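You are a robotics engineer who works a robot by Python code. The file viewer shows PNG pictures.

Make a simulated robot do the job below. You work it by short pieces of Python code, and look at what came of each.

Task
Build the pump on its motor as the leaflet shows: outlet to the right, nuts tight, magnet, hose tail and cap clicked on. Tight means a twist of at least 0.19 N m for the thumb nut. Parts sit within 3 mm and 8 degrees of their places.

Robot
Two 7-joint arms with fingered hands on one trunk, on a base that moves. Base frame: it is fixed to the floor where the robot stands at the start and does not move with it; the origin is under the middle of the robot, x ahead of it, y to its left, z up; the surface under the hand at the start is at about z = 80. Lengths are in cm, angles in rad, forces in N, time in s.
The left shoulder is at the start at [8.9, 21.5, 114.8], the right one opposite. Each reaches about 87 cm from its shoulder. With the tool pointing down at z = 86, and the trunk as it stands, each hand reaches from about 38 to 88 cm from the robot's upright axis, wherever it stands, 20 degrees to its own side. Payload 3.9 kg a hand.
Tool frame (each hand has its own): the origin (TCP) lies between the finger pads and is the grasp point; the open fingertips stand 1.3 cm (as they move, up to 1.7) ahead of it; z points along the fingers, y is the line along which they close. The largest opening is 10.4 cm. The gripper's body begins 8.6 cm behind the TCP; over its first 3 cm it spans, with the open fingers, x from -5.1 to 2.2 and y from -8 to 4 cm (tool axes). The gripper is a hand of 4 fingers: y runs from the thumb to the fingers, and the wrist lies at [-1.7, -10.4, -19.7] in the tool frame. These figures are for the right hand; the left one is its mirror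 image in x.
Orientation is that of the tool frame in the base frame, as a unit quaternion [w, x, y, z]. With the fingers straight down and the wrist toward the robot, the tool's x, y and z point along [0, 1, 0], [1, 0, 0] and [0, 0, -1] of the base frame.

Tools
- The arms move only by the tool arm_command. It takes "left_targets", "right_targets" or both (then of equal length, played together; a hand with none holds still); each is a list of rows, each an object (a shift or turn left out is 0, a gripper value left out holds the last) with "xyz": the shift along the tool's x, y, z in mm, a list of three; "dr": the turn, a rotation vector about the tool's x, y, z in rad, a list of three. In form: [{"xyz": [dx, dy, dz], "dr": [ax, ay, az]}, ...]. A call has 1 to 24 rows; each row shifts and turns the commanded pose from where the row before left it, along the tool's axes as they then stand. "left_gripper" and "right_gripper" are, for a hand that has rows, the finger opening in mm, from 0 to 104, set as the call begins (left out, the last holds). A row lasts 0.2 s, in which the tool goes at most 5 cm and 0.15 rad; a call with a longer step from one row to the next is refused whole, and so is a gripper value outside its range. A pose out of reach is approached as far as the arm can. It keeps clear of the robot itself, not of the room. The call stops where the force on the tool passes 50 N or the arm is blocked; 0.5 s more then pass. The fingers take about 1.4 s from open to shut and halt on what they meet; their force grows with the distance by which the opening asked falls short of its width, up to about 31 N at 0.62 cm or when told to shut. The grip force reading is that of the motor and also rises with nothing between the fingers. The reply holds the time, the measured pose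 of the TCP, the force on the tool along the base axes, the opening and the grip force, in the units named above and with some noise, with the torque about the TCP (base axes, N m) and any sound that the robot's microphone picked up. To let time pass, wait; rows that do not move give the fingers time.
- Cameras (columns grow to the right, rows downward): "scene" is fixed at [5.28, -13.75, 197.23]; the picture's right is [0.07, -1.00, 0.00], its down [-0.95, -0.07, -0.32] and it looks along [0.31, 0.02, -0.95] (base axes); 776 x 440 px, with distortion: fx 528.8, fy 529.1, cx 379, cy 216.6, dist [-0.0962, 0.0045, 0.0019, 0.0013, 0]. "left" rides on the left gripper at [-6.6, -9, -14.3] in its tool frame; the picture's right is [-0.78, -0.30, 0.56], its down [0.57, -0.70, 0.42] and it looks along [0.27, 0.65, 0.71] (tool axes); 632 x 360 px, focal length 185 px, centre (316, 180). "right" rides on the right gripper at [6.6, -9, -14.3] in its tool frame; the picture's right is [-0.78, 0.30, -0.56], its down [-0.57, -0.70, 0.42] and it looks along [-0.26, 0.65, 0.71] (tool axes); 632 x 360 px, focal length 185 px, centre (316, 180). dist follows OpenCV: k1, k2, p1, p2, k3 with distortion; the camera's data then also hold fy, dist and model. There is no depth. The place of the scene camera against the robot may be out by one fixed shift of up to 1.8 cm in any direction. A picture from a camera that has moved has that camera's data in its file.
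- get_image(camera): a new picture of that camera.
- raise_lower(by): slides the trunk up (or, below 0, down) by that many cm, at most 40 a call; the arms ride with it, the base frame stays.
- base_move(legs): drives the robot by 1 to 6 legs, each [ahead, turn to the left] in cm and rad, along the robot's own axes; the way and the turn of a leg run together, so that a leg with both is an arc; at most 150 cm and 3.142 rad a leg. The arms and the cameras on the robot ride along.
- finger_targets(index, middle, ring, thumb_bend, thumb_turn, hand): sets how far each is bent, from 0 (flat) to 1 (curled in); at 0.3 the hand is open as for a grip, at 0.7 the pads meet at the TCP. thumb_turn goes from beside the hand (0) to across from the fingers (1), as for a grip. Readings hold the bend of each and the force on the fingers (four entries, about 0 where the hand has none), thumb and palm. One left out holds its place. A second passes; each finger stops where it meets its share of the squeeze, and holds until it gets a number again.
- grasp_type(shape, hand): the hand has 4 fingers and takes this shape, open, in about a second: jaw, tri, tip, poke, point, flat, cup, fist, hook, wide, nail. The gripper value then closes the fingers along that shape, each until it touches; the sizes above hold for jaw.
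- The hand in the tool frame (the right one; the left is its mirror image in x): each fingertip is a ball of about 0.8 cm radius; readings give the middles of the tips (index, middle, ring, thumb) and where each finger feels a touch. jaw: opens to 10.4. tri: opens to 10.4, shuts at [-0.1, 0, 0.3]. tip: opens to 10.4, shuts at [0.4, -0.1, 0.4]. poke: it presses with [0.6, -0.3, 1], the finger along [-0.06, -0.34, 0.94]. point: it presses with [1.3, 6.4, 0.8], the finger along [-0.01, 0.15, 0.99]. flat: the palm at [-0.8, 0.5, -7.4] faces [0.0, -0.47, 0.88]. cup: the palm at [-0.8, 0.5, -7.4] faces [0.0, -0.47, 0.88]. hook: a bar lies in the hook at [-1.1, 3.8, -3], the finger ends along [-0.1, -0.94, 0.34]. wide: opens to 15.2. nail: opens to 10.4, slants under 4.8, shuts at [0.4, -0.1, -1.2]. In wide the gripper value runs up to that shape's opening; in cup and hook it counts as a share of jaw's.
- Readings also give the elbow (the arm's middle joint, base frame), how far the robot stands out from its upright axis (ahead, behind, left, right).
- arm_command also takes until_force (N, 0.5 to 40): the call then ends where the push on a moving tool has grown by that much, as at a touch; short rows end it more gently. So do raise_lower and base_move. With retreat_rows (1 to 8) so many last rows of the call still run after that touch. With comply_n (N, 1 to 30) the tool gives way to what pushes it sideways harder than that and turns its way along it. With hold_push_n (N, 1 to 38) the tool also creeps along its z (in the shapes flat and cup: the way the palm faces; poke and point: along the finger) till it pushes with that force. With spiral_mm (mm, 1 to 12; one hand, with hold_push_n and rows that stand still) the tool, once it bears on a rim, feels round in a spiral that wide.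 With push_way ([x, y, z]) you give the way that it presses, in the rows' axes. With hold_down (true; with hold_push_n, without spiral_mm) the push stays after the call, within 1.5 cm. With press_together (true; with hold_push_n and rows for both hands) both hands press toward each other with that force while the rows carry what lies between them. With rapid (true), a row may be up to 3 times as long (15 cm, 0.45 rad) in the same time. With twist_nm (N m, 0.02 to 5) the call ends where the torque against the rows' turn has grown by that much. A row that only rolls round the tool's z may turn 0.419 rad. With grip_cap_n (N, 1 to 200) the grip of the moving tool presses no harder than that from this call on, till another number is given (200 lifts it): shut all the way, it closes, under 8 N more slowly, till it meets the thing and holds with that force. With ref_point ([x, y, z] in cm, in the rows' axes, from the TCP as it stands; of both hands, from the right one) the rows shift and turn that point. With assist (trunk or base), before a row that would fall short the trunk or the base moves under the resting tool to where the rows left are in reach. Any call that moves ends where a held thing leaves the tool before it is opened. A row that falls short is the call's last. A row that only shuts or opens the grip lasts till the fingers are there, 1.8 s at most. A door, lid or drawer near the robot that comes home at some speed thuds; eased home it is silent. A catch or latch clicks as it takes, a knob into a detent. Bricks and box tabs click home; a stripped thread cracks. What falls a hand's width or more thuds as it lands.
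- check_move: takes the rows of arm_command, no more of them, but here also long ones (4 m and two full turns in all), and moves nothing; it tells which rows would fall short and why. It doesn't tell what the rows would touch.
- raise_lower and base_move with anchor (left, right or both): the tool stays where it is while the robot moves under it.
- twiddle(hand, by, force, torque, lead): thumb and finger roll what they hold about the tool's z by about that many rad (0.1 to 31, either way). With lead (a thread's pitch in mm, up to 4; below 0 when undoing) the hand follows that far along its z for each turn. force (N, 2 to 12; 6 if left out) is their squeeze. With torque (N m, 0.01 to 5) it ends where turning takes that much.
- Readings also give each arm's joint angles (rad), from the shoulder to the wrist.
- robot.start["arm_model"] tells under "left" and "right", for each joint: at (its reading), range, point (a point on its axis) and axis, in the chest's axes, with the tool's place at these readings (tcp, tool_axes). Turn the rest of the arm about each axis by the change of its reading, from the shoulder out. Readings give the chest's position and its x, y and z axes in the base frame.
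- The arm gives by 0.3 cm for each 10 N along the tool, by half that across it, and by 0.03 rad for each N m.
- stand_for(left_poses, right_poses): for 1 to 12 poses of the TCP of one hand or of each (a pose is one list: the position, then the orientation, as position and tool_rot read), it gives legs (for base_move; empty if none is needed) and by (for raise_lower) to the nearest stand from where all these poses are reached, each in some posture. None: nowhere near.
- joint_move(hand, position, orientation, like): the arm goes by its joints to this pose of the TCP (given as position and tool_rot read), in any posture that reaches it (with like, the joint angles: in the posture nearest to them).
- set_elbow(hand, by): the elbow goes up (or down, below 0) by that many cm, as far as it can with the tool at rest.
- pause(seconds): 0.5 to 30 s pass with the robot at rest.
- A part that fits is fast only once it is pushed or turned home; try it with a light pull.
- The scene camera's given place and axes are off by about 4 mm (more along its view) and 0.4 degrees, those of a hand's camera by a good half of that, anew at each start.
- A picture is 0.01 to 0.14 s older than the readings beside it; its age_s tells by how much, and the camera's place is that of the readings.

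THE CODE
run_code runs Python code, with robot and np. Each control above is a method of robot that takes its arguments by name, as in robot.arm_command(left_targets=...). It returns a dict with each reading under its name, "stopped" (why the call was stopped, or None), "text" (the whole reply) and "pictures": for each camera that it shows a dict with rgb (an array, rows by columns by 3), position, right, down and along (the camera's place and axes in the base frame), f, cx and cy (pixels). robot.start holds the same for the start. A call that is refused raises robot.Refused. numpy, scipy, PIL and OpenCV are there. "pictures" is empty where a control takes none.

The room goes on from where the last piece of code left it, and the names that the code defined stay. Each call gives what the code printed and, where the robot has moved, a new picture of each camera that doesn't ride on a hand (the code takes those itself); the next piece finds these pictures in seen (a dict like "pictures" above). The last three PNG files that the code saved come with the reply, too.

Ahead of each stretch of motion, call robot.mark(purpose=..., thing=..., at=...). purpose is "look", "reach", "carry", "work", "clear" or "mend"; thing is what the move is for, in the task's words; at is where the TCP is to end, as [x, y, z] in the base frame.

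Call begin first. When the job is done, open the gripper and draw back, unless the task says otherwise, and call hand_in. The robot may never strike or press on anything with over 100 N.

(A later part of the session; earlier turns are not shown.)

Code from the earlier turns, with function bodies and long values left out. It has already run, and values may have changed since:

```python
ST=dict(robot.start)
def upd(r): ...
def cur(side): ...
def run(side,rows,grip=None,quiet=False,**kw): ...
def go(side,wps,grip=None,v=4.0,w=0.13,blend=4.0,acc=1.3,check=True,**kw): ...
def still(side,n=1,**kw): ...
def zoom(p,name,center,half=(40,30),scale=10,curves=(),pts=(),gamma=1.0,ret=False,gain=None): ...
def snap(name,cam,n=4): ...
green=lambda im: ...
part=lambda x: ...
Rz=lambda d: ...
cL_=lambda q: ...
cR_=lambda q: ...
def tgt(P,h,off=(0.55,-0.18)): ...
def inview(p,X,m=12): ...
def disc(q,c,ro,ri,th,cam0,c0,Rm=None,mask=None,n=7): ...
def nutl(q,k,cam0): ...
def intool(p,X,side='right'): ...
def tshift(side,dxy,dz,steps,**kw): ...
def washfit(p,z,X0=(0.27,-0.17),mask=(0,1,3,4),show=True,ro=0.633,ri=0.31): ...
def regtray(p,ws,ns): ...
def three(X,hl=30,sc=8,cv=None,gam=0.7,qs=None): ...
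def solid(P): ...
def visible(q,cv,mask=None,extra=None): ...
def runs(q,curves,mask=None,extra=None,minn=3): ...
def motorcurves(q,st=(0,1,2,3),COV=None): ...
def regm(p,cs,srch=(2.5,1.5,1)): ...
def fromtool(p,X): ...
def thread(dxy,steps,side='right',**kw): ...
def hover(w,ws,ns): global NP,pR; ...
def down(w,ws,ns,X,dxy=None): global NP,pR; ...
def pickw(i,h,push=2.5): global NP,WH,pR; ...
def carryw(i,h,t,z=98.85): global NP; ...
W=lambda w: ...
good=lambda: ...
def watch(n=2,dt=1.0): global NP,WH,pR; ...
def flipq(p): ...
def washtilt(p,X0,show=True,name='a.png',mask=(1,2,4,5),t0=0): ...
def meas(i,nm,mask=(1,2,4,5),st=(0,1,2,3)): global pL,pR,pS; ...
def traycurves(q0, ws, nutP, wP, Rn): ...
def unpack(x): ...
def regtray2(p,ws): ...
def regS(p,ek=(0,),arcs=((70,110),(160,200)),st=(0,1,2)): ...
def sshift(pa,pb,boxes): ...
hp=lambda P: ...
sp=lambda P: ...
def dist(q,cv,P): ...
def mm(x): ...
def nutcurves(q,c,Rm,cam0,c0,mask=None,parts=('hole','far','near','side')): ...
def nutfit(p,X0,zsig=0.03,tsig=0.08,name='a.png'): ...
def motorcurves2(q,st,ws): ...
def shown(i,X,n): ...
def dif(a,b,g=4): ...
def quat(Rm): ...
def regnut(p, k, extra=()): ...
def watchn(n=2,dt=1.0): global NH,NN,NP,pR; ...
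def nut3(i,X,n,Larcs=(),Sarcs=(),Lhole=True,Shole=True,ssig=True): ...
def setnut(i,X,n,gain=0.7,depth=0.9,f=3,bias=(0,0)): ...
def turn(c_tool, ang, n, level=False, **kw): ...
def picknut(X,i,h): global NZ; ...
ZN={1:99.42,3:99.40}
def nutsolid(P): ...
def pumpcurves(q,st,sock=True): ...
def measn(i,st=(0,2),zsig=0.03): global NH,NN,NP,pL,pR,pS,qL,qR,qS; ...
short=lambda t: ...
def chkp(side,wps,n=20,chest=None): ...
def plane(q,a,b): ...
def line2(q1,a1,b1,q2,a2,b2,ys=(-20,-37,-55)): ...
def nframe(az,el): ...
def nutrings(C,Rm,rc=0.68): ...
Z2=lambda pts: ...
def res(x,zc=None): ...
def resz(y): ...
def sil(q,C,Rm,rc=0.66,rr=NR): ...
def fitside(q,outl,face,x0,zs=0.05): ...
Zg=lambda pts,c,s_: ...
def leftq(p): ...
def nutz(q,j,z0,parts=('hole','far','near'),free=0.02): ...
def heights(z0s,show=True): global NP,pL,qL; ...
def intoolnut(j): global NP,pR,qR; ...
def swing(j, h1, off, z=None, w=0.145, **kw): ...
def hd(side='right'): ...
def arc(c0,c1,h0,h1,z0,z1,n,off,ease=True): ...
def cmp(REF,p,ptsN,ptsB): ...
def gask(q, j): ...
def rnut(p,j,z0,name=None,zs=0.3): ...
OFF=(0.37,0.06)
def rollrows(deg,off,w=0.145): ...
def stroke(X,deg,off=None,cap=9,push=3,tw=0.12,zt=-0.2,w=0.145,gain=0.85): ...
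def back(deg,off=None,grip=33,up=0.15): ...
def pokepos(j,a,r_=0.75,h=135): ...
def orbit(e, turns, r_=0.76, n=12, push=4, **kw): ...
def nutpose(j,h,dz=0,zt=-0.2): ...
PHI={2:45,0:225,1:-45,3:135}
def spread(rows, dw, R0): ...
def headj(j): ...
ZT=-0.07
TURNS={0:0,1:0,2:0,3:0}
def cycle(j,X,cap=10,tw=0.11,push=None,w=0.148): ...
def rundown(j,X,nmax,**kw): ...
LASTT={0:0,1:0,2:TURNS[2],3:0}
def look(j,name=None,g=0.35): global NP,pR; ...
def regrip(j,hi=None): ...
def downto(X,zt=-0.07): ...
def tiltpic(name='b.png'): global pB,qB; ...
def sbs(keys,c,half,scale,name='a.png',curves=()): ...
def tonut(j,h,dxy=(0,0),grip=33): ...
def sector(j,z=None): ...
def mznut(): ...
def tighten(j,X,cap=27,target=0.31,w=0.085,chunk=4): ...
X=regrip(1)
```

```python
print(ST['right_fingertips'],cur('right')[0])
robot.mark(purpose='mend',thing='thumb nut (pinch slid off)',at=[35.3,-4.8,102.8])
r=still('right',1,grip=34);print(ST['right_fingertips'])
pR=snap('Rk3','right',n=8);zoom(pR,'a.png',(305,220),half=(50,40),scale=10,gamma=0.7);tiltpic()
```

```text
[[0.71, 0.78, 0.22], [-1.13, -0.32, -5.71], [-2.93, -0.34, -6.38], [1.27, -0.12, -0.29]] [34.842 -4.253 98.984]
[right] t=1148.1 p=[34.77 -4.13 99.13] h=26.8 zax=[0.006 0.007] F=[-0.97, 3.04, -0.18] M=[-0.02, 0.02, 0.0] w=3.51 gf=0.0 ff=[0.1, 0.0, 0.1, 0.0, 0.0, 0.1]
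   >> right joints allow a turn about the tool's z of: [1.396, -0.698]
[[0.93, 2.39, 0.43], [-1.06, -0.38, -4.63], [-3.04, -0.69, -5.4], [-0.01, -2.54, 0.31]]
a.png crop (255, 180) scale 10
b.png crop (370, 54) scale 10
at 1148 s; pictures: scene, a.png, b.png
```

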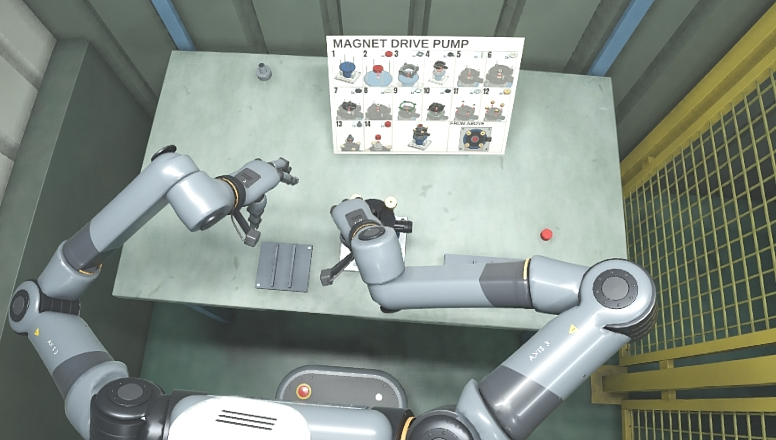

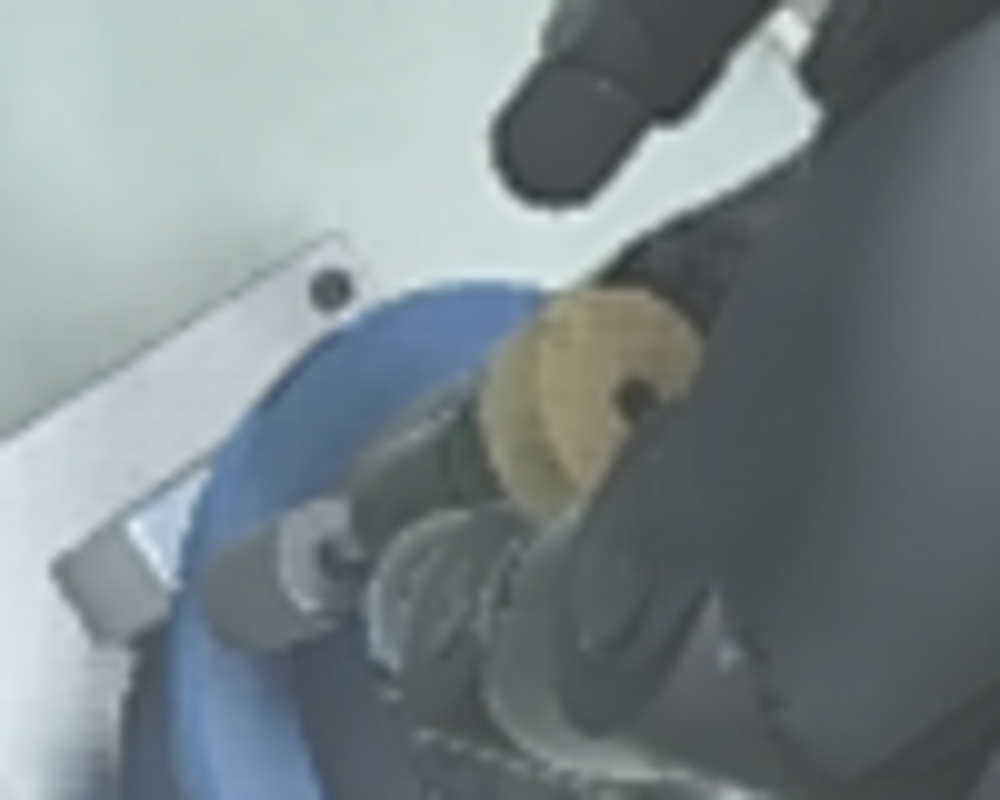

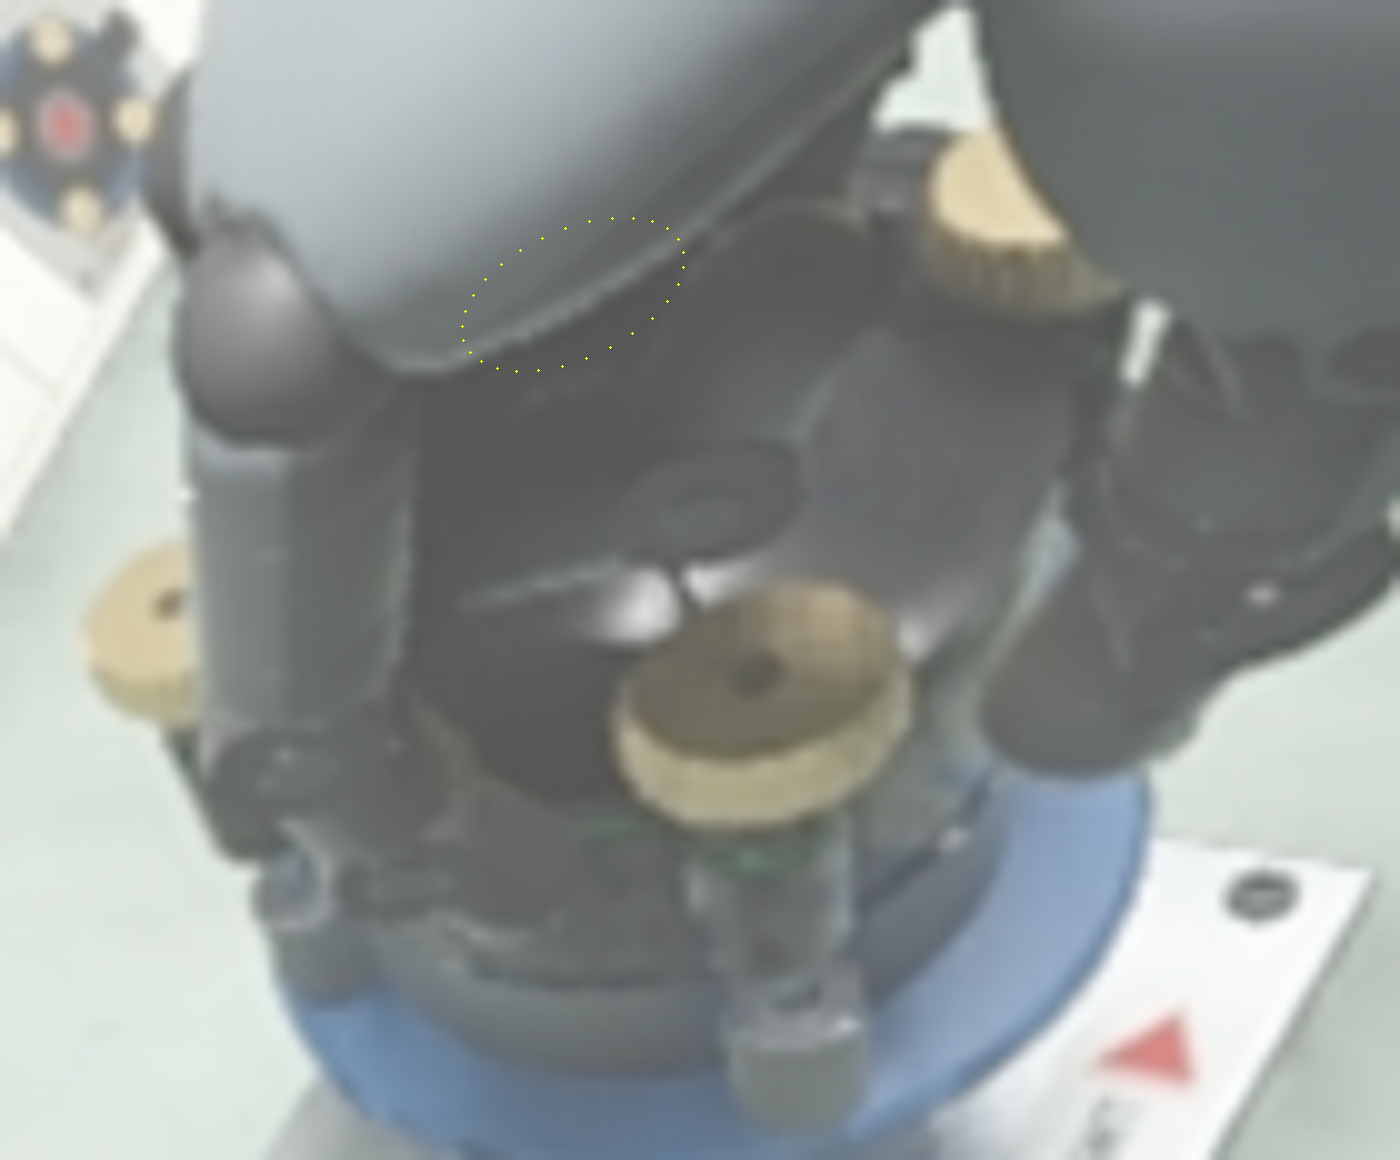

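```python
OFF=(-0.14,0.08);ZT=-0.06
def sector(j,z=None): return (PHI[j]+74,PHI[j]+133) if j in(1,2) else (PHI[j]-130,PHI[j]-72)
p0=cur('right')[0];w=nutpose(1,86,3.9)
r=go('right',[(p0[0],p0[1],101.2,30),w],v=1.5,w=0.14,acc=0.8,blend=1.0)
robot.mark(purpose='reach',thing='thumb nut',at=list(nutpose(1,87)[:3]))
r=upd(robot.grasp_type(shape='tri',hand='right'))
r=go('right',[nutpose(1,87,1.9)],grip=32,v=0.4,acc=0.4);r=still('right',1,quiet=True)
X=look(1,'a.png');print(ST['right_fingertips'])
```

```text
[right] t=1150.6 p=[ 35.43  -5.9  102.55] h=85.5 zax=[-0.    -0.006] F=[-1.0, -0.2, -0.3] M=[0.02, -0.03, 0.02] w=3.51 gf=0.1 ff=[0.0, 0.0, 0.0, 0.1, 0.1, 0.1]
   >> right joints allow a turn about the tool's z of: [0.175, -3.142]
[right] t=1153.8 p=[ 34.98  -4.87 100.78] h=86.9 zax=[-0.004  0.001] F=[0.4, 0.6, 0.3] M=[-0.02, -0.05, 0.0] w=3.19 gf=0.1 ff=[0.0, 0.1, 0.0, 0.0, 0.1, 0.0]
   >> right joints allow a turn about the tool's z of: [0.175, -2.967]
a.png crop (235, 185) scale 9
   nut 1 z 99.010 (99.008) tool [-0.17  0.05  1.67]
[[0.89, 2.23, 0.4], [-1.12, 2.41, 0.39], [-3.04, -0.69, -5.4], [-0.04, -2.53, 0.26]]
at 1155 s; pictures: scene, a.png
```

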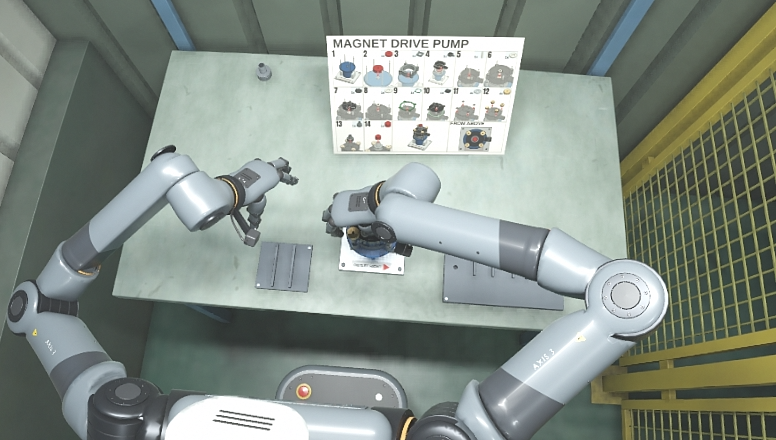

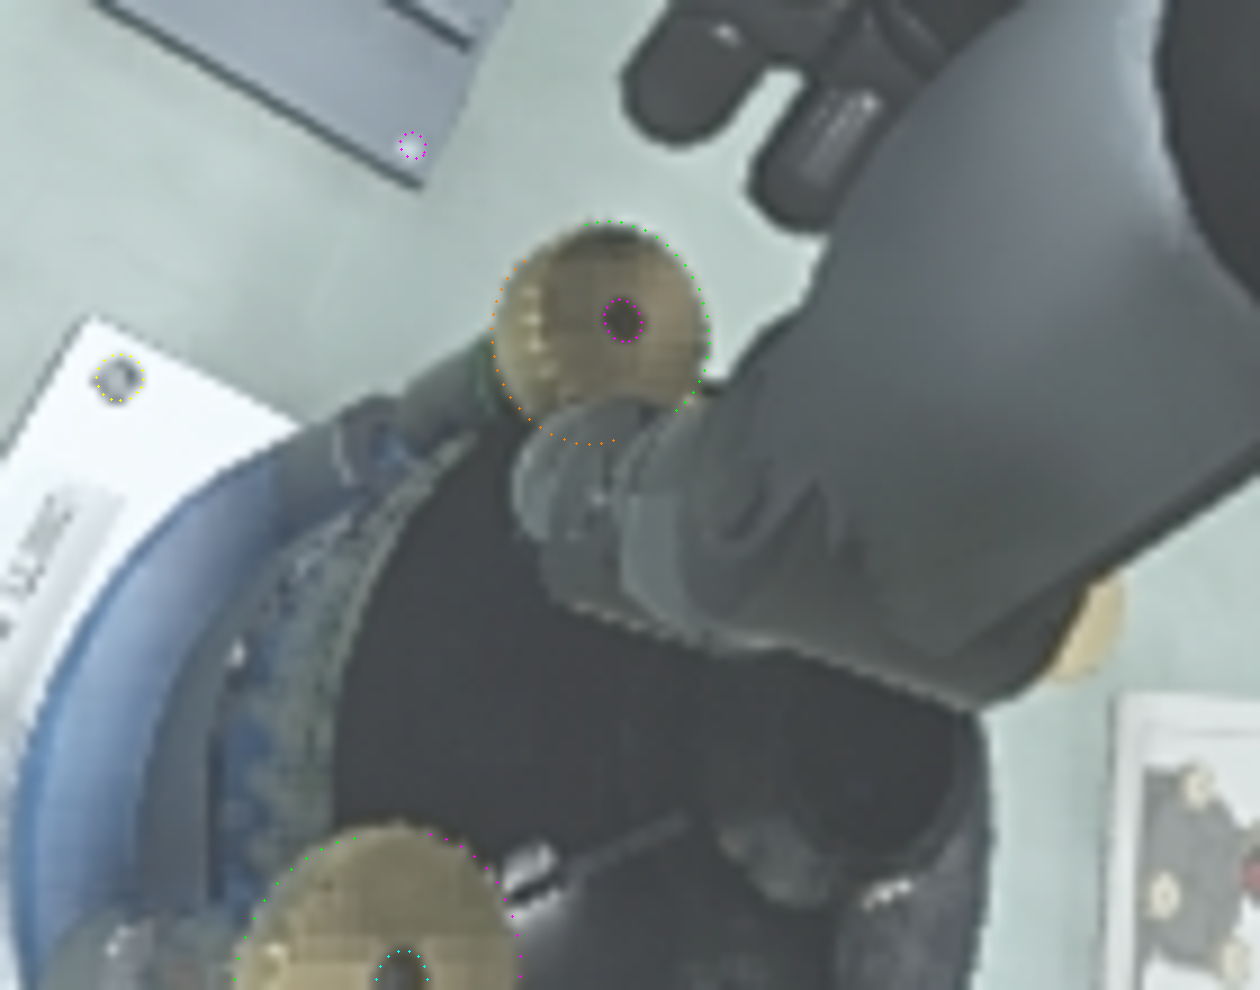

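```python
def mznut():
    R0=cur('right')[1];r_=R0[:2,0]*(-0.001);F=ST['right_wrist_force'];return ST['right_moment'][2]-(r_[0]*F[1]-r_[1]*F[0])
def tighten(j,X,cap=25,target=0.30,w=0.07,chunk=4):
    R0=cur('right')[1];d=np.array([X[0]-OFF[0],X[1]-OFF[1],X[2]-(ZT-0.06)])
    if np.abs(d).max()>0.13: run('right',[{'xyz':[float(v*8.5) for v in d]}],quiet=True)
    r=still('right',1,grip=0,grip_cap_n=cap,quiet=True)
    for i in range(5):
        if ST['right_finger_force']>0.8*cap:break
        r=still('right',1,quiet=True)
    print('gripped',ST['right_finger_force'],'Mz0',ST['right_moment'][2],ST['right_wrist_force'],ST.get('right_touch'))
    lo,hi=sector(j,ZN[j]-0.03);h0=headj(j);rows=spread(rollrows(h0-lo,OFF,w),[0,0,-0.02],R0);done=False
    for k in range(0,len(rows),chunk):
        m=ST['right_moment'][2]
        r=run('right',rows[k:k+chunk],quiet=True,twist_nm=float(max(0.05,target+0.02-m)))
        print('  h %.0f Mz %.2f (nut %.3f)'%(headj(j),ST['right_moment'][2],mznut()),ST['right_wrist_force'],np.array(ST['right_finger forces'])[[0,1,4]],ST['right_grip_width'],r['stopped'] or '',r.get('heard',''))
        if mznut()>=target-0.02 or (r['stopped'] and mznut()>target-0.05): done=True;break
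        if r['stopped'] or np.linalg.norm(ST['right_wrist_force'])>13:break
    TURNS[j]+=(h0-headj(j))/360;print('turns',TURNS[j],ST.get('right_touch'),ST['right_fingertips']);return done
r=downto(X,-0.12);X=look(1)
robot.mark(purpose='work',thing='thumb nut (near left, tighten)',at=list(nutpose(1,40,0.1)[:3]))
if ST['right_wrist_force'][2]<3: done=tighten(1,X)
```

```text
[right] t=1155.8 p=[34.96 -4.88 98.96] h=87.0 zax=[-0.004  0.001] F=[-0.2, 1.1, -0.2] M=[-0.03, 0.01, 0.04] w=3.23 gf=0.0 ff=[0.1, 0.0, 0.1, 0.0, 0.0, 0.0]
   >> right joints allow a turn about the tool's z of: [0.175, -2.967]
   nut 1 z 99.031 (99.016) tool [-0.15  0.07 -0.1 ]
gripped 25.5 Mz0 -0.03 [0.0, -2.4, 0.5] [[0.59, 1.13, 0.36], [-0.73, 1.16, 0.31], None, [-0.08, -1.24, 0.27]]
  h 73 Mz 0.07 (nut 0.074) [-2.5, -3.3, 1.1] [12.9 11.2 24.7] 1.38  
  h 58 Mz 0.30 (nut 0.302) [-2.3, -0.9, -0.5] [16.4 11.9 25.1] 1.34  
turns 4.56126257768296 [[0.53, 1.05, 0.22], [-0.88, 1.04, 0.44], None, [-0.17, -1.21, 0.1]] [[0.85, 1.31, 0.33], [-1.06, 1.45, 0.4], [-3.0, -0.4, -6.43], [-0.23, -1.61, 0.19]]
at 1160 s; pictures: scene
```

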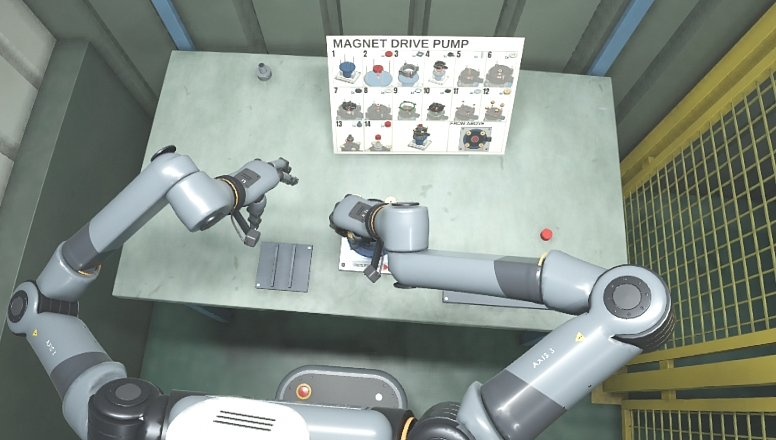

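```python
r=still('right',2,quiet=True);print('held',ST['right_moment'],ST['right_mean force'])
def tonut(j,h,dxy=(0,0),grip=32):
    robot.mark(purpose='reach',thing='thumb nut',at=list(nutpose(j,h)[:3]))
    r=still('right',1,grip=grip,quiet=True);p0=cur('right')[0];h0=hd();h0=h+(h0-h+180)%360-180
    w=nutpose(j,h,2.0);x,y=w[0]+dxy[0],w[1]+dxy[1]
    r=go('right',[(p0[0],p0[1],103.0,h0+np.clip(h-h0,-6,6)),(x,y,103.0,h),(x,y,w[2],h)],v=2.0,w=0.14,acc=0.8,blend=1.0)
    X=look(j);r=downto(X,-0.12);return look(j,'a.png')
if ST['right_moment'][2]>0.25:
    X=tonut(3,62,(0.1,0))
    robot.mark(purpose='work',thing='thumb nut (far right, tighten)',at=list(nutpose(3,20,0.1)[:3]))
    if ST['right_wrist_force'][2]<3: done=tighten(3,X,chunk=3)
```

```text
held [0.02, 0.02, 0.3] [-1.74, -1.79, 0.16]
[right] t=1164.0 p=[ 42.03 -11.76 100.84] h=62.1 zax=[-0.001  0.004] F=[0.2, -0.1, -0.1] M=[0.05, 0.0, 0.03] w=3.21 gf=0.1 ff=[0.0, 0.1, 0.0, 0.0, 0.1, 0.1]
   >> right joints allow a turn about the tool's z of: [0.0, -3.142]
   nut 3 z 99.076 (99.065) tool [-0.06 -0.06  1.66]
[right] t=1165.3 p=[ 41.98 -11.91  99.18] h=62.1 zax=[-0.001  0.003] F=[1.1, 0.5, -0.1] M=[0.03, 0.01, 0.01] w=3.21 gf=0.0 ff=[0.0, 0.0, 0.1, 0.0, 0.1, 0.1]
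   >> right joints allow a turn about the tool's z of: [0.0, 0.0]
a.png crop (235, 185) scale 9
   nut 3 z 99.098 (99.077) tool [-0.19  0.08 -0.07]
gripped 17.8 Mz0 0.01 [-0.2, 0.1, -0.5] [[0.5, 1.06, 0.41], [-0.77, 1.02, 0.41], None, [-0.04, -1.15, 0.28]]
  h 53 Mz 0.16 (nut 0.159) [-1.0, 1.4, 0.0] [13.8 14.2 25.1] 1.36  
  h 41 Mz 0.18 (nut 0.180) [-0.6, 0.8, 0.6] [14.5 13.2 24.1] 1.33  
  h 30 Mz 0.20 (nut 0.200) [-0.1, 0.0, -0.2] [14.5 13.1 24.4] 1.33  
  h 19 Mz 0.26 (nut 0.262) [-2.2, 0.0, -0.2] [14.4 12.8 25.5] 1.33  
  h 8 Mz 0.29 (nut 0.292) [-2.3, 0.8, 0.5] [16.  11.8 26. ] 1.34  
turns 4.483283836040131 [[0.56, 1.19, 0.37], [-0.89, 0.99, 0.36], None, [0.01, -1.09, 0.3]] [[0.75, 1.49, 0.38], [-1.07, 1.46, 0.43], [-3.01, -0.44, -6.35], [-0.14, -1.79, 0.29]]
at 1173 s; pictures: scene, a.png
```

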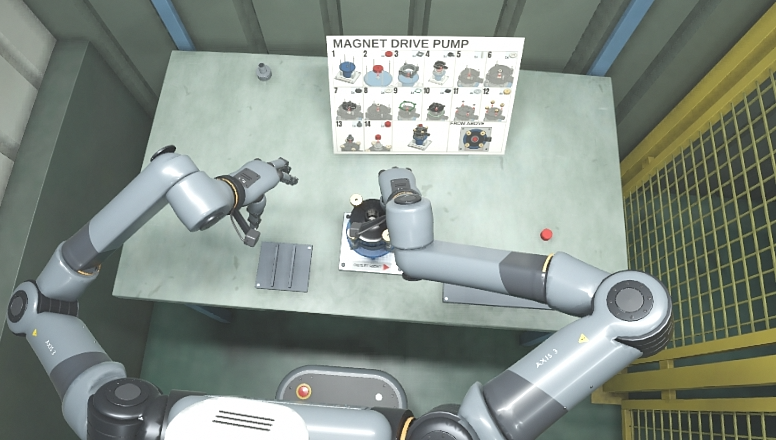

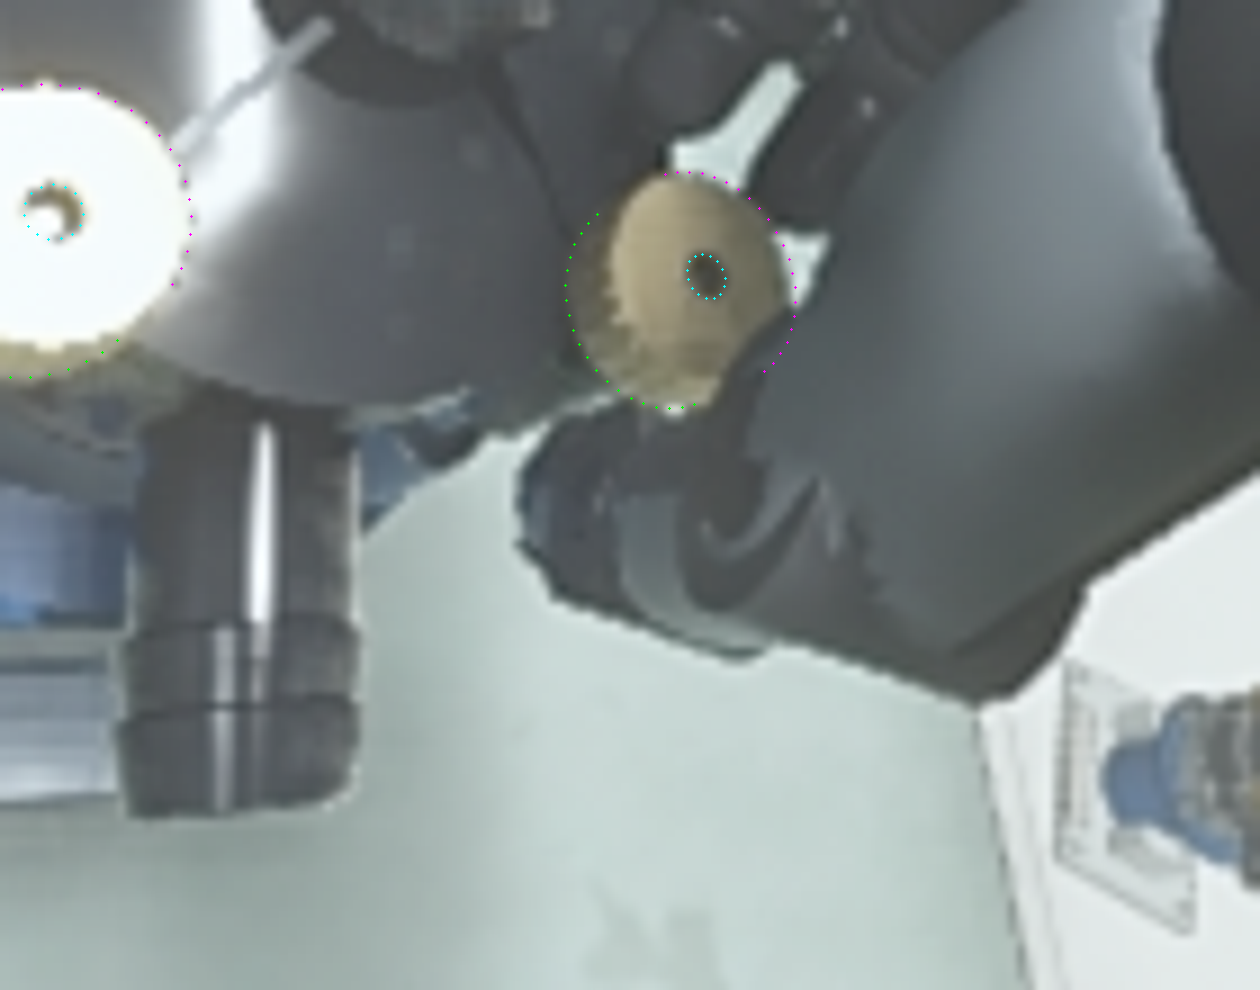

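```python
r=still('right',2,quiet=True);print('held',ST['right_moment'],ST['right_mean force'])
ZN[3]=99.04;LASTT[3]=TURNS[3]
X=tonut(2,177,(0,0))
robot.mark(purpose='work',thing='thumb nut (near right, tighten)',at=list(nutpose(2,130,0.1)[:3]))
if ST['right_wrist_force'][2]<3:
    for k in range(5):
        done=tighten(2,X,w=0.11 if k==0 else 0.07,chunk=12 if k==0 else 4)
        if done or np.linalg.norm(ST['right_wrist_force'])>13 or ST['stopped']:break
        X=regrip(2,177)
tiltpic()
```

```text
held [-0.02, 0.0, 0.31] [-2.82, 1.0, -0.28]
[right] t=1180.6 p=[ 35.24 -11.8  100.95] h=177.0 zax=[-0.002 -0.004] F=[0.8, -0.5, -0.3] M=[0.0, -0.02, -0.03] w=3.06 gf=0.0 ff=[0.0, 0.0, 0.0, 0.1, 0.1, 0.0]
   >> right joints allow a turn about the tool's z of: [1.92, -1.396]
   nut 2 z 99.069 (99.083) tool [-0.05  0.18  1.76]
[right] t=1181.9 p=[ 35.11 -11.83  99.02] h=176.9 zax=[-0.001 -0.004] F=[-0.4, 0.3, 0.2] M=[-0.01, 0.02, 0.02] w=3.06 gf=0.1 ff=[0.0, 0.0, 0.1, 0.0, 0.0, 0.1]
   >> right joints allow a turn about the tool's z of: [1.745, -1.396]
a.png crop (235, 185) scale 9
   nut 2 z 99.068 (99.077) tool [-0.11  0.05 -0.08]
gripped 25.6 Mz0 -0.03 [1.0, 2.1, -0.1] [[0.7, 1.23, 0.38], [-0.72, 1.11, 0.41], None, [0.02, -1.12, 0.33]]
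  h 119 Mz 0.17 (nut 0.173) [-0.1, -3.9, 1.2] [16.3 12.  25.5] 1.29  
turns 1.6500578611708356 [[0.47, 1.1, 0.42], [-0.81, 1.01, 0.45], None, [0.0, -1.1, 0.24]] [[0.79, 1.52, 0.37], [-1.13, 1.38, 0.41], [-3.03, -0.53, -6.39], [-0.02, -1.71, 0.29]]
   nut 2 z 99.059 (99.062) tool [-0.17  0.03 -0.15]
gripped 25.4 Mz0 -0.04 [0.3, 0.3, 0.0] [[0.72, 1.13, 0.47], [-0.77, 1.13, 0.45], None, [-0.05, -1.04, 0.26]]
  h 163 Mz 0.02 (nut 0.020) [-0.9, -2.9, -0.1] [12.5 12.1 21.3] 1.58  
  h 148 Mz 0.29 (nut 0.291) [-0.4, -3.4, 0.6] [16.3 11.3 23.7] 1.52  
turns 1.72780435365437 [[0.54, 1.16, 0.32], [-0.81, 1.05, 0.41], None, [-0.2, -1.11, 0.27]] [[0.71, 1.46, 0.39], [-1.07, 1.53, 0.33], [-3.05, -0.42, -6.43], [-0.31, -1.55, 0.19]]
b.png crop (370, 54) scale 10
at 1194 s; pictures: scene, a.png, b.png
```

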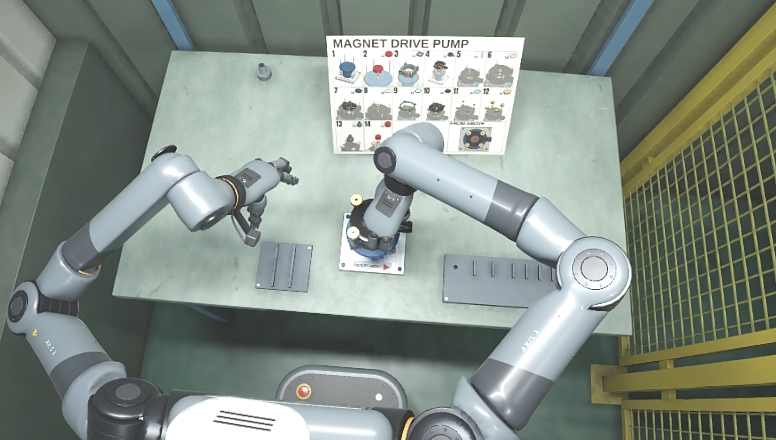

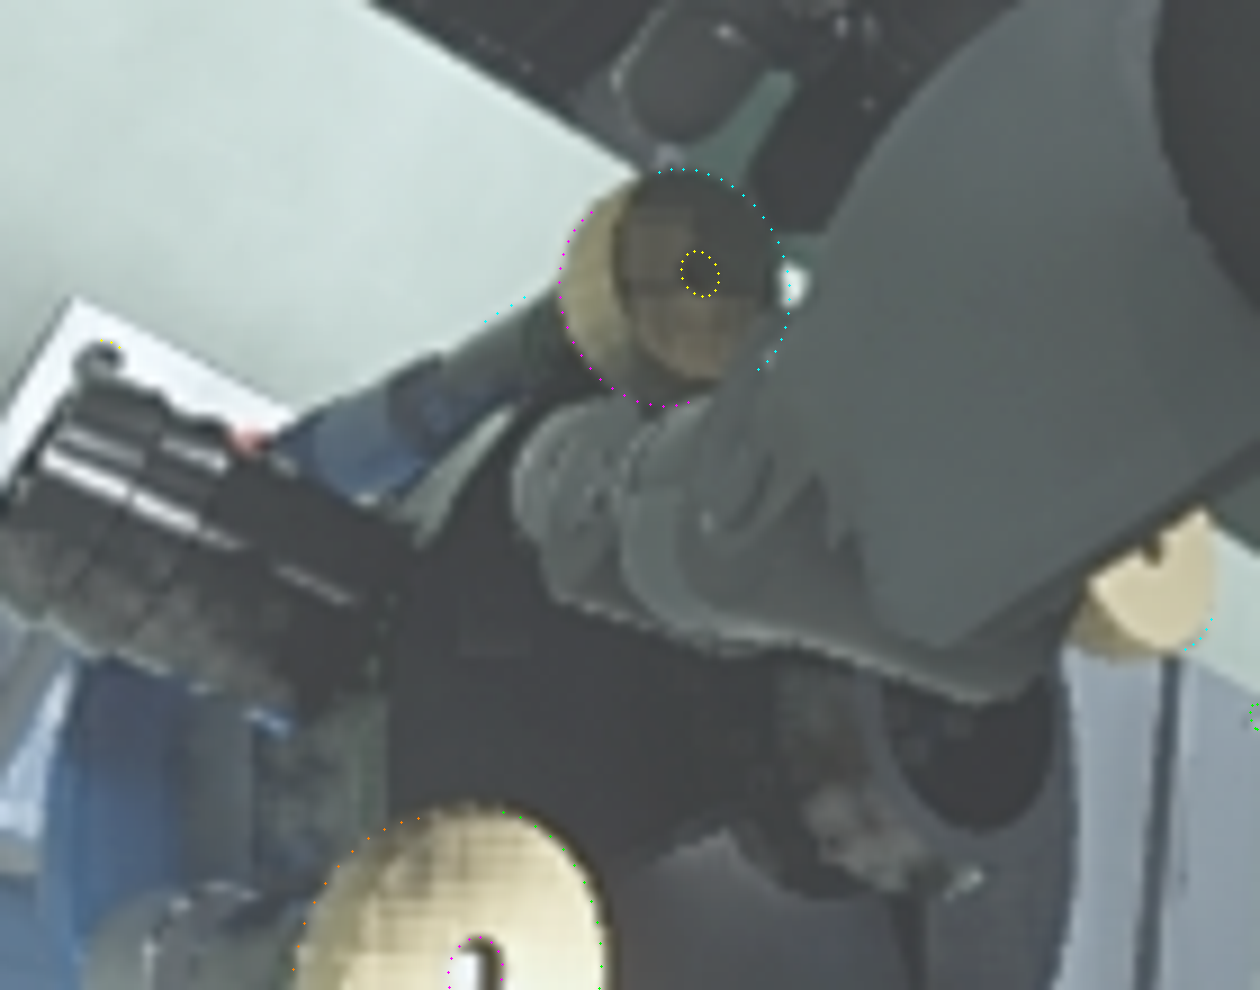

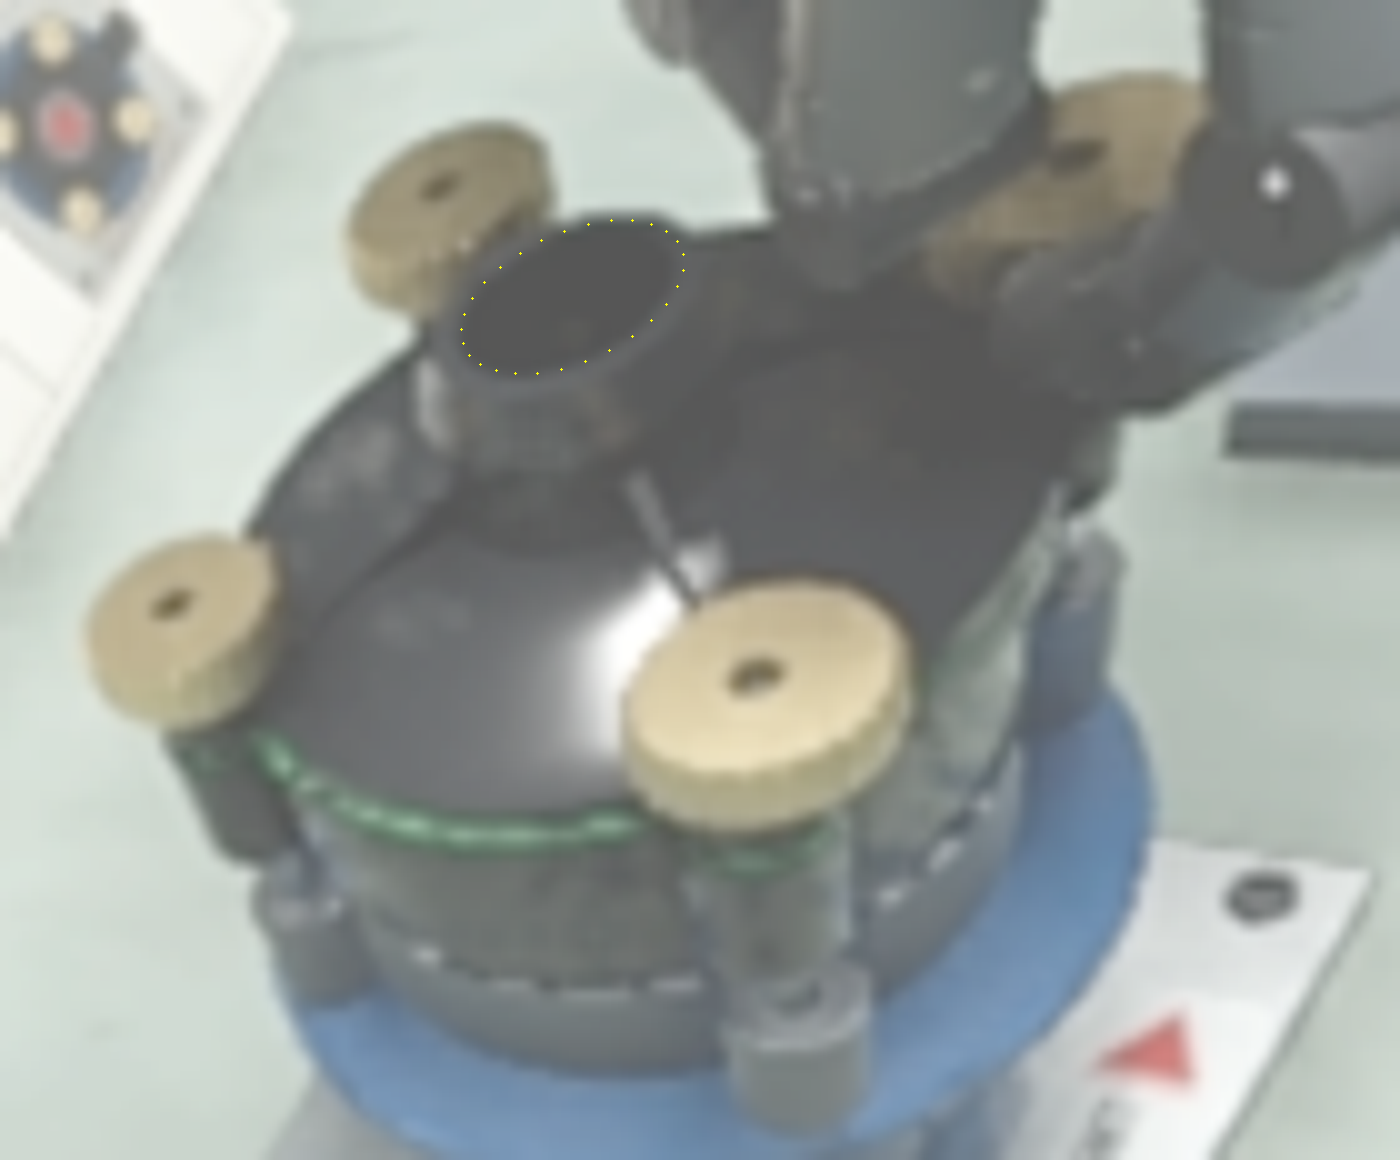

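```python
r=run('right',rollrows(3,OFF,0.03),quiet=True,twist_nm=0.08);r=still('right',2,quiet=True);print('held',ST['right_moment'],ST['right_mean force'],ST['right_finger forces'],headj(2))
ZN[2]=99.04;LASTT[2]=TURNS[2];LASTT[0]=TURNS[0]
if ST['right_moment'][2]>0.25:
    X=tonut(0,152,(0.1,0.1))
    robot.mark(purpose='work',thing='thumb nut (far left, tighten)',at=list(nutpose(0,110,0.1)[:3]))
    if ST['right_wrist_force'][2]<3: done=tighten(0,X,chunk=3)
```

```text
held [0.04, 0.03, 0.31] [0.17, -3.25, 0.61] [16.6, 11.2, 0.0, 0.0, 23.8, 0.1] 145.54455065226182
[right] t=1199.2 p=[ 42.08  -4.7  100.92] h=151.6 zax=[0.002 0.005] F=[1.0, -0.1, 0.3] M=[-0.01, 0.01, 0.01] w=3.22 gf=0.1 ff=[0.0, 0.1, 0.0, 0.0, 0.0, 0.0]
   >> right joints allow a turn about the tool's z of: [1.571, -1.571]
   nut 0 z 98.970 (99.009) tool [0.06 0.13 1.82]
[right] t=1200.7 p=[42.04 -4.91 98.98] h=151.6 zax=[0.004 0.005] F=[0.1, 0.8, -0.7] M=[0.02, -0.01, 0.01] w=3.22 gf=0.1 ff=[0.1, 0.0, 0.1, 0.0, 0.0, 0.1]
   >> right joints allow a turn about the tool's z of: [1.396, -1.745]
a.png crop (235, 185) scale 9
   nut 0 z 98.991 (99.003) tool [-0.13  0.02 -0.08]
gripped 21.2 Mz0 0.0 [-0.4, -1.1, 1.2] [[0.66, 0.97, 0.46], [-0.68, 0.97, 0.3], None, [-0.21, -1.15, 0.28]]
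  h 142 Mz 0.01 (nut 0.010) [0.1, -0.2, -0.2] [14.9 11.4 23.4] 1.31  
  h 131 Mz 0.21 (nut 0.212) [-1.0, -3.6, -0.4] [16.9 11.4 24.4] 1.25  
  h 125 Mz 0.32 (nut 0.321) [-1.5, -2.4, 0.3] [18.7 11.8 25.7] 1.3 stopped in row 3 (right hand): the torque grew by the amount asked; the commanded pose is now the measured one 
turns 4.561948608762302 [[0.4, 1.01, 0.46], [-0.92, 0.99, 0.31], None, [-0.12, -1.15, 0.25]] [[0.81, 1.27, 0.41], [-1.11, 1.38, 0.34], [-2.98, -0.5, -6.41], [-0.26, -1.73, 0.3]]
at 1205 s; pictures: scene, a.png
```

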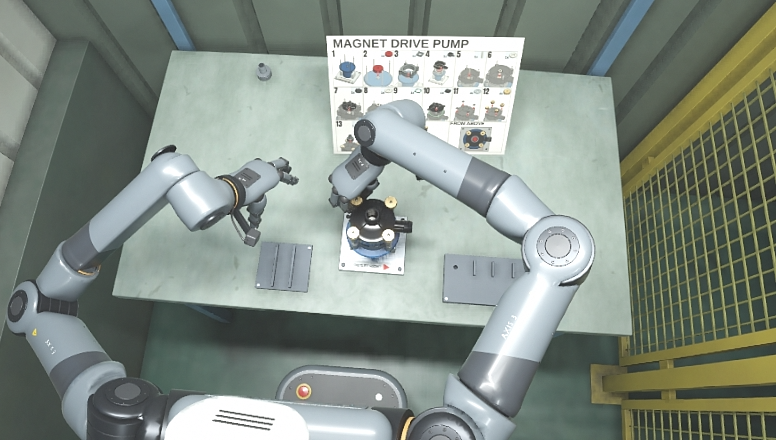

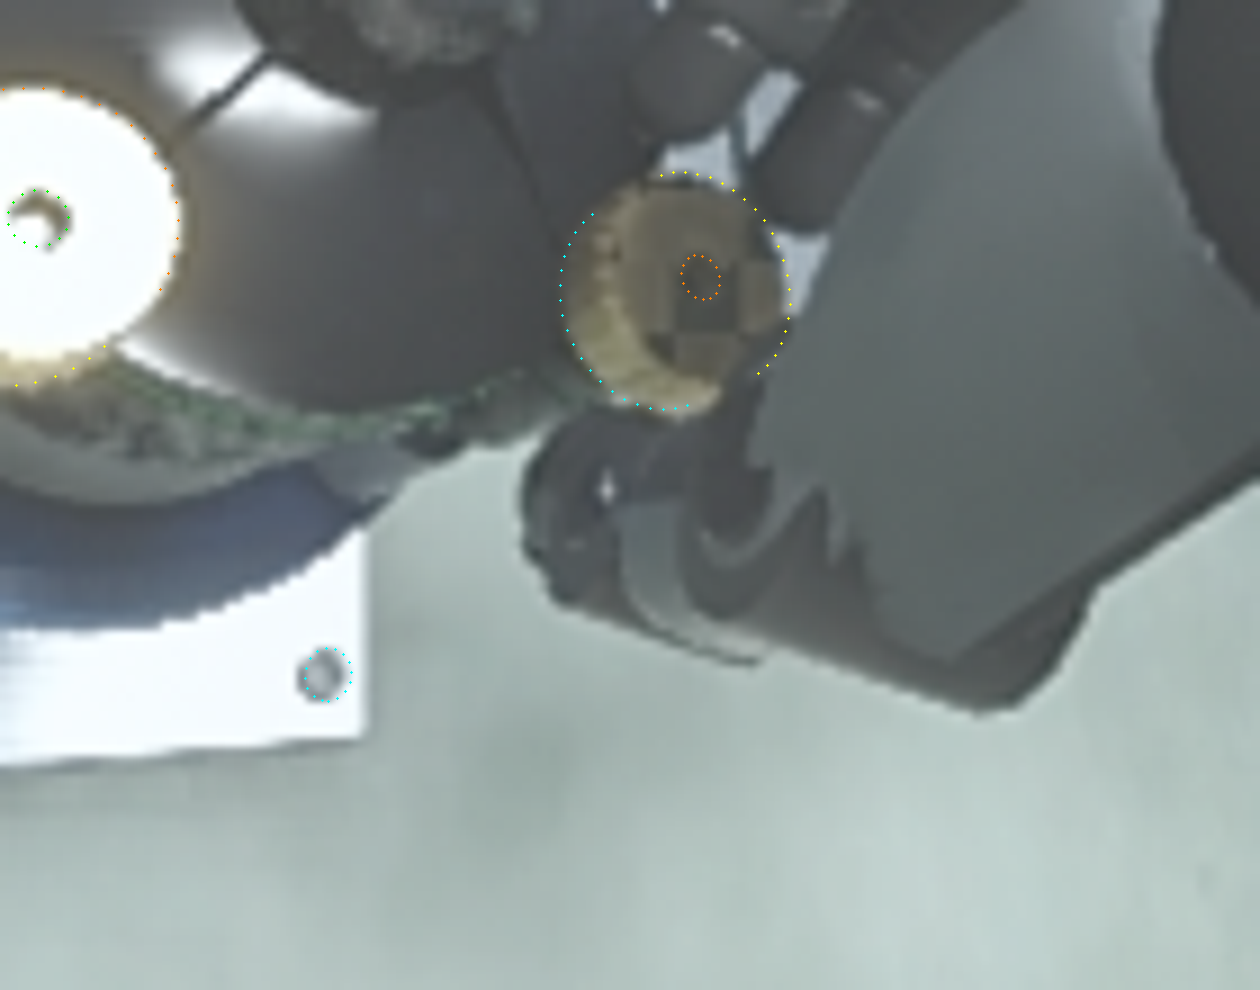

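```python
r=still('right',2,quiet=True);print('held',ST['right_moment'],ST['right_mean force'])
ZN[0]=99.02;LASTT[0]=TURNS[0];LASTT[1]=TURNS[1]
X=tonut(1,87,(0.0,0.0))
robot.mark(purpose='work',thing='thumb nut (near left, check tightness)',at=list(nutpose(1,60,0.1)[:3]))
if ST['right_wrist_force'][2]<3: done=tighten(1,X,chunk=2,w=0.06)
```

```text
held [0.0, -0.01, 0.36] [-0.95, -2.69, 0.45]
[right] t=1209.6 p=[ 34.9   -4.86 100.85] h=87.4 zax=[-0.003 -0.002] F=[-0.1, 0.5, 0.1] M=[0.02, 0.01, -0.04] w=3.42 gf=0.1 ff=[0.0, 0.1, 0.0, 0.0, 0.1, 0.0]
   >> right joints allow a turn about the tool's z of: [0.175, -2.967]
   nut 1 z 98.997 (99.009) tool [-0.24 -0.04  1.73]
[right] t=1210.9 p=[35.08 -4.88 99.03] h=87.4 zax=[-0.002 -0.001] F=[-0.3, 0.1, -0.8] M=[-0.05, 0.04, -0.02] w=3.42 gf=0.0 ff=[0.0, 0.1, 0.0, 0.0, 0.0, 0.0]
   >> right joints allow a turn about the tool's z of: [0.175, -2.967]
a.png crop (235, 185) scale 9
   nut 1 z 98.990 (99.003) tool [-0.14  0.1  -0.06]
gripped 17.2 Mz0 0.0 [1.7, 0.6, 0.9] [[0.7, 1.08, 0.39], [-0.66, 0.98, 0.29], None, [0.07, -1.22, 0.2]]
  h 82 Mz 0.10 (nut 0.100) [2.7, 0.0, 1.0] [13.6 10.6 21.8] 1.44  
  h 75 Mz 0.10 (nut 0.099) [0.1, 0.6, 0.8] [13.9 12.9 20.8] 1.34  
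  h 68 Mz 0.17 (nut 0.168) [-0.1, 1.8, 1.0] [14.7 13.3 21.2] 1.33  
  h 62 Mz 0.26 (nut 0.259) [-2.3, 2.0, 1.7] [15.7 12.9 22.6] 1.28  
  h 55 Mz 0.31 (nut 0.311) [-0.9, 0.0, 0.5] [15.9 13.4 23.9] 1.26 stopped in row 2 (right hand): the torque grew by the amount asked; the commanded pose is now the measured one 
turns 4.650459799230971 [[0.51, 0.98, 0.41], [-0.93, 1.04, 0.46], None, [-0.07, -1.29, 0.22]] [[0.72, 1.28, 0.35], [-1.09, 1.36, 0.43], [-3.0, -0.39, -6.51], [-0.14, -1.71, 0.15]]
at 1219 s; pictures: scene, a.png
```

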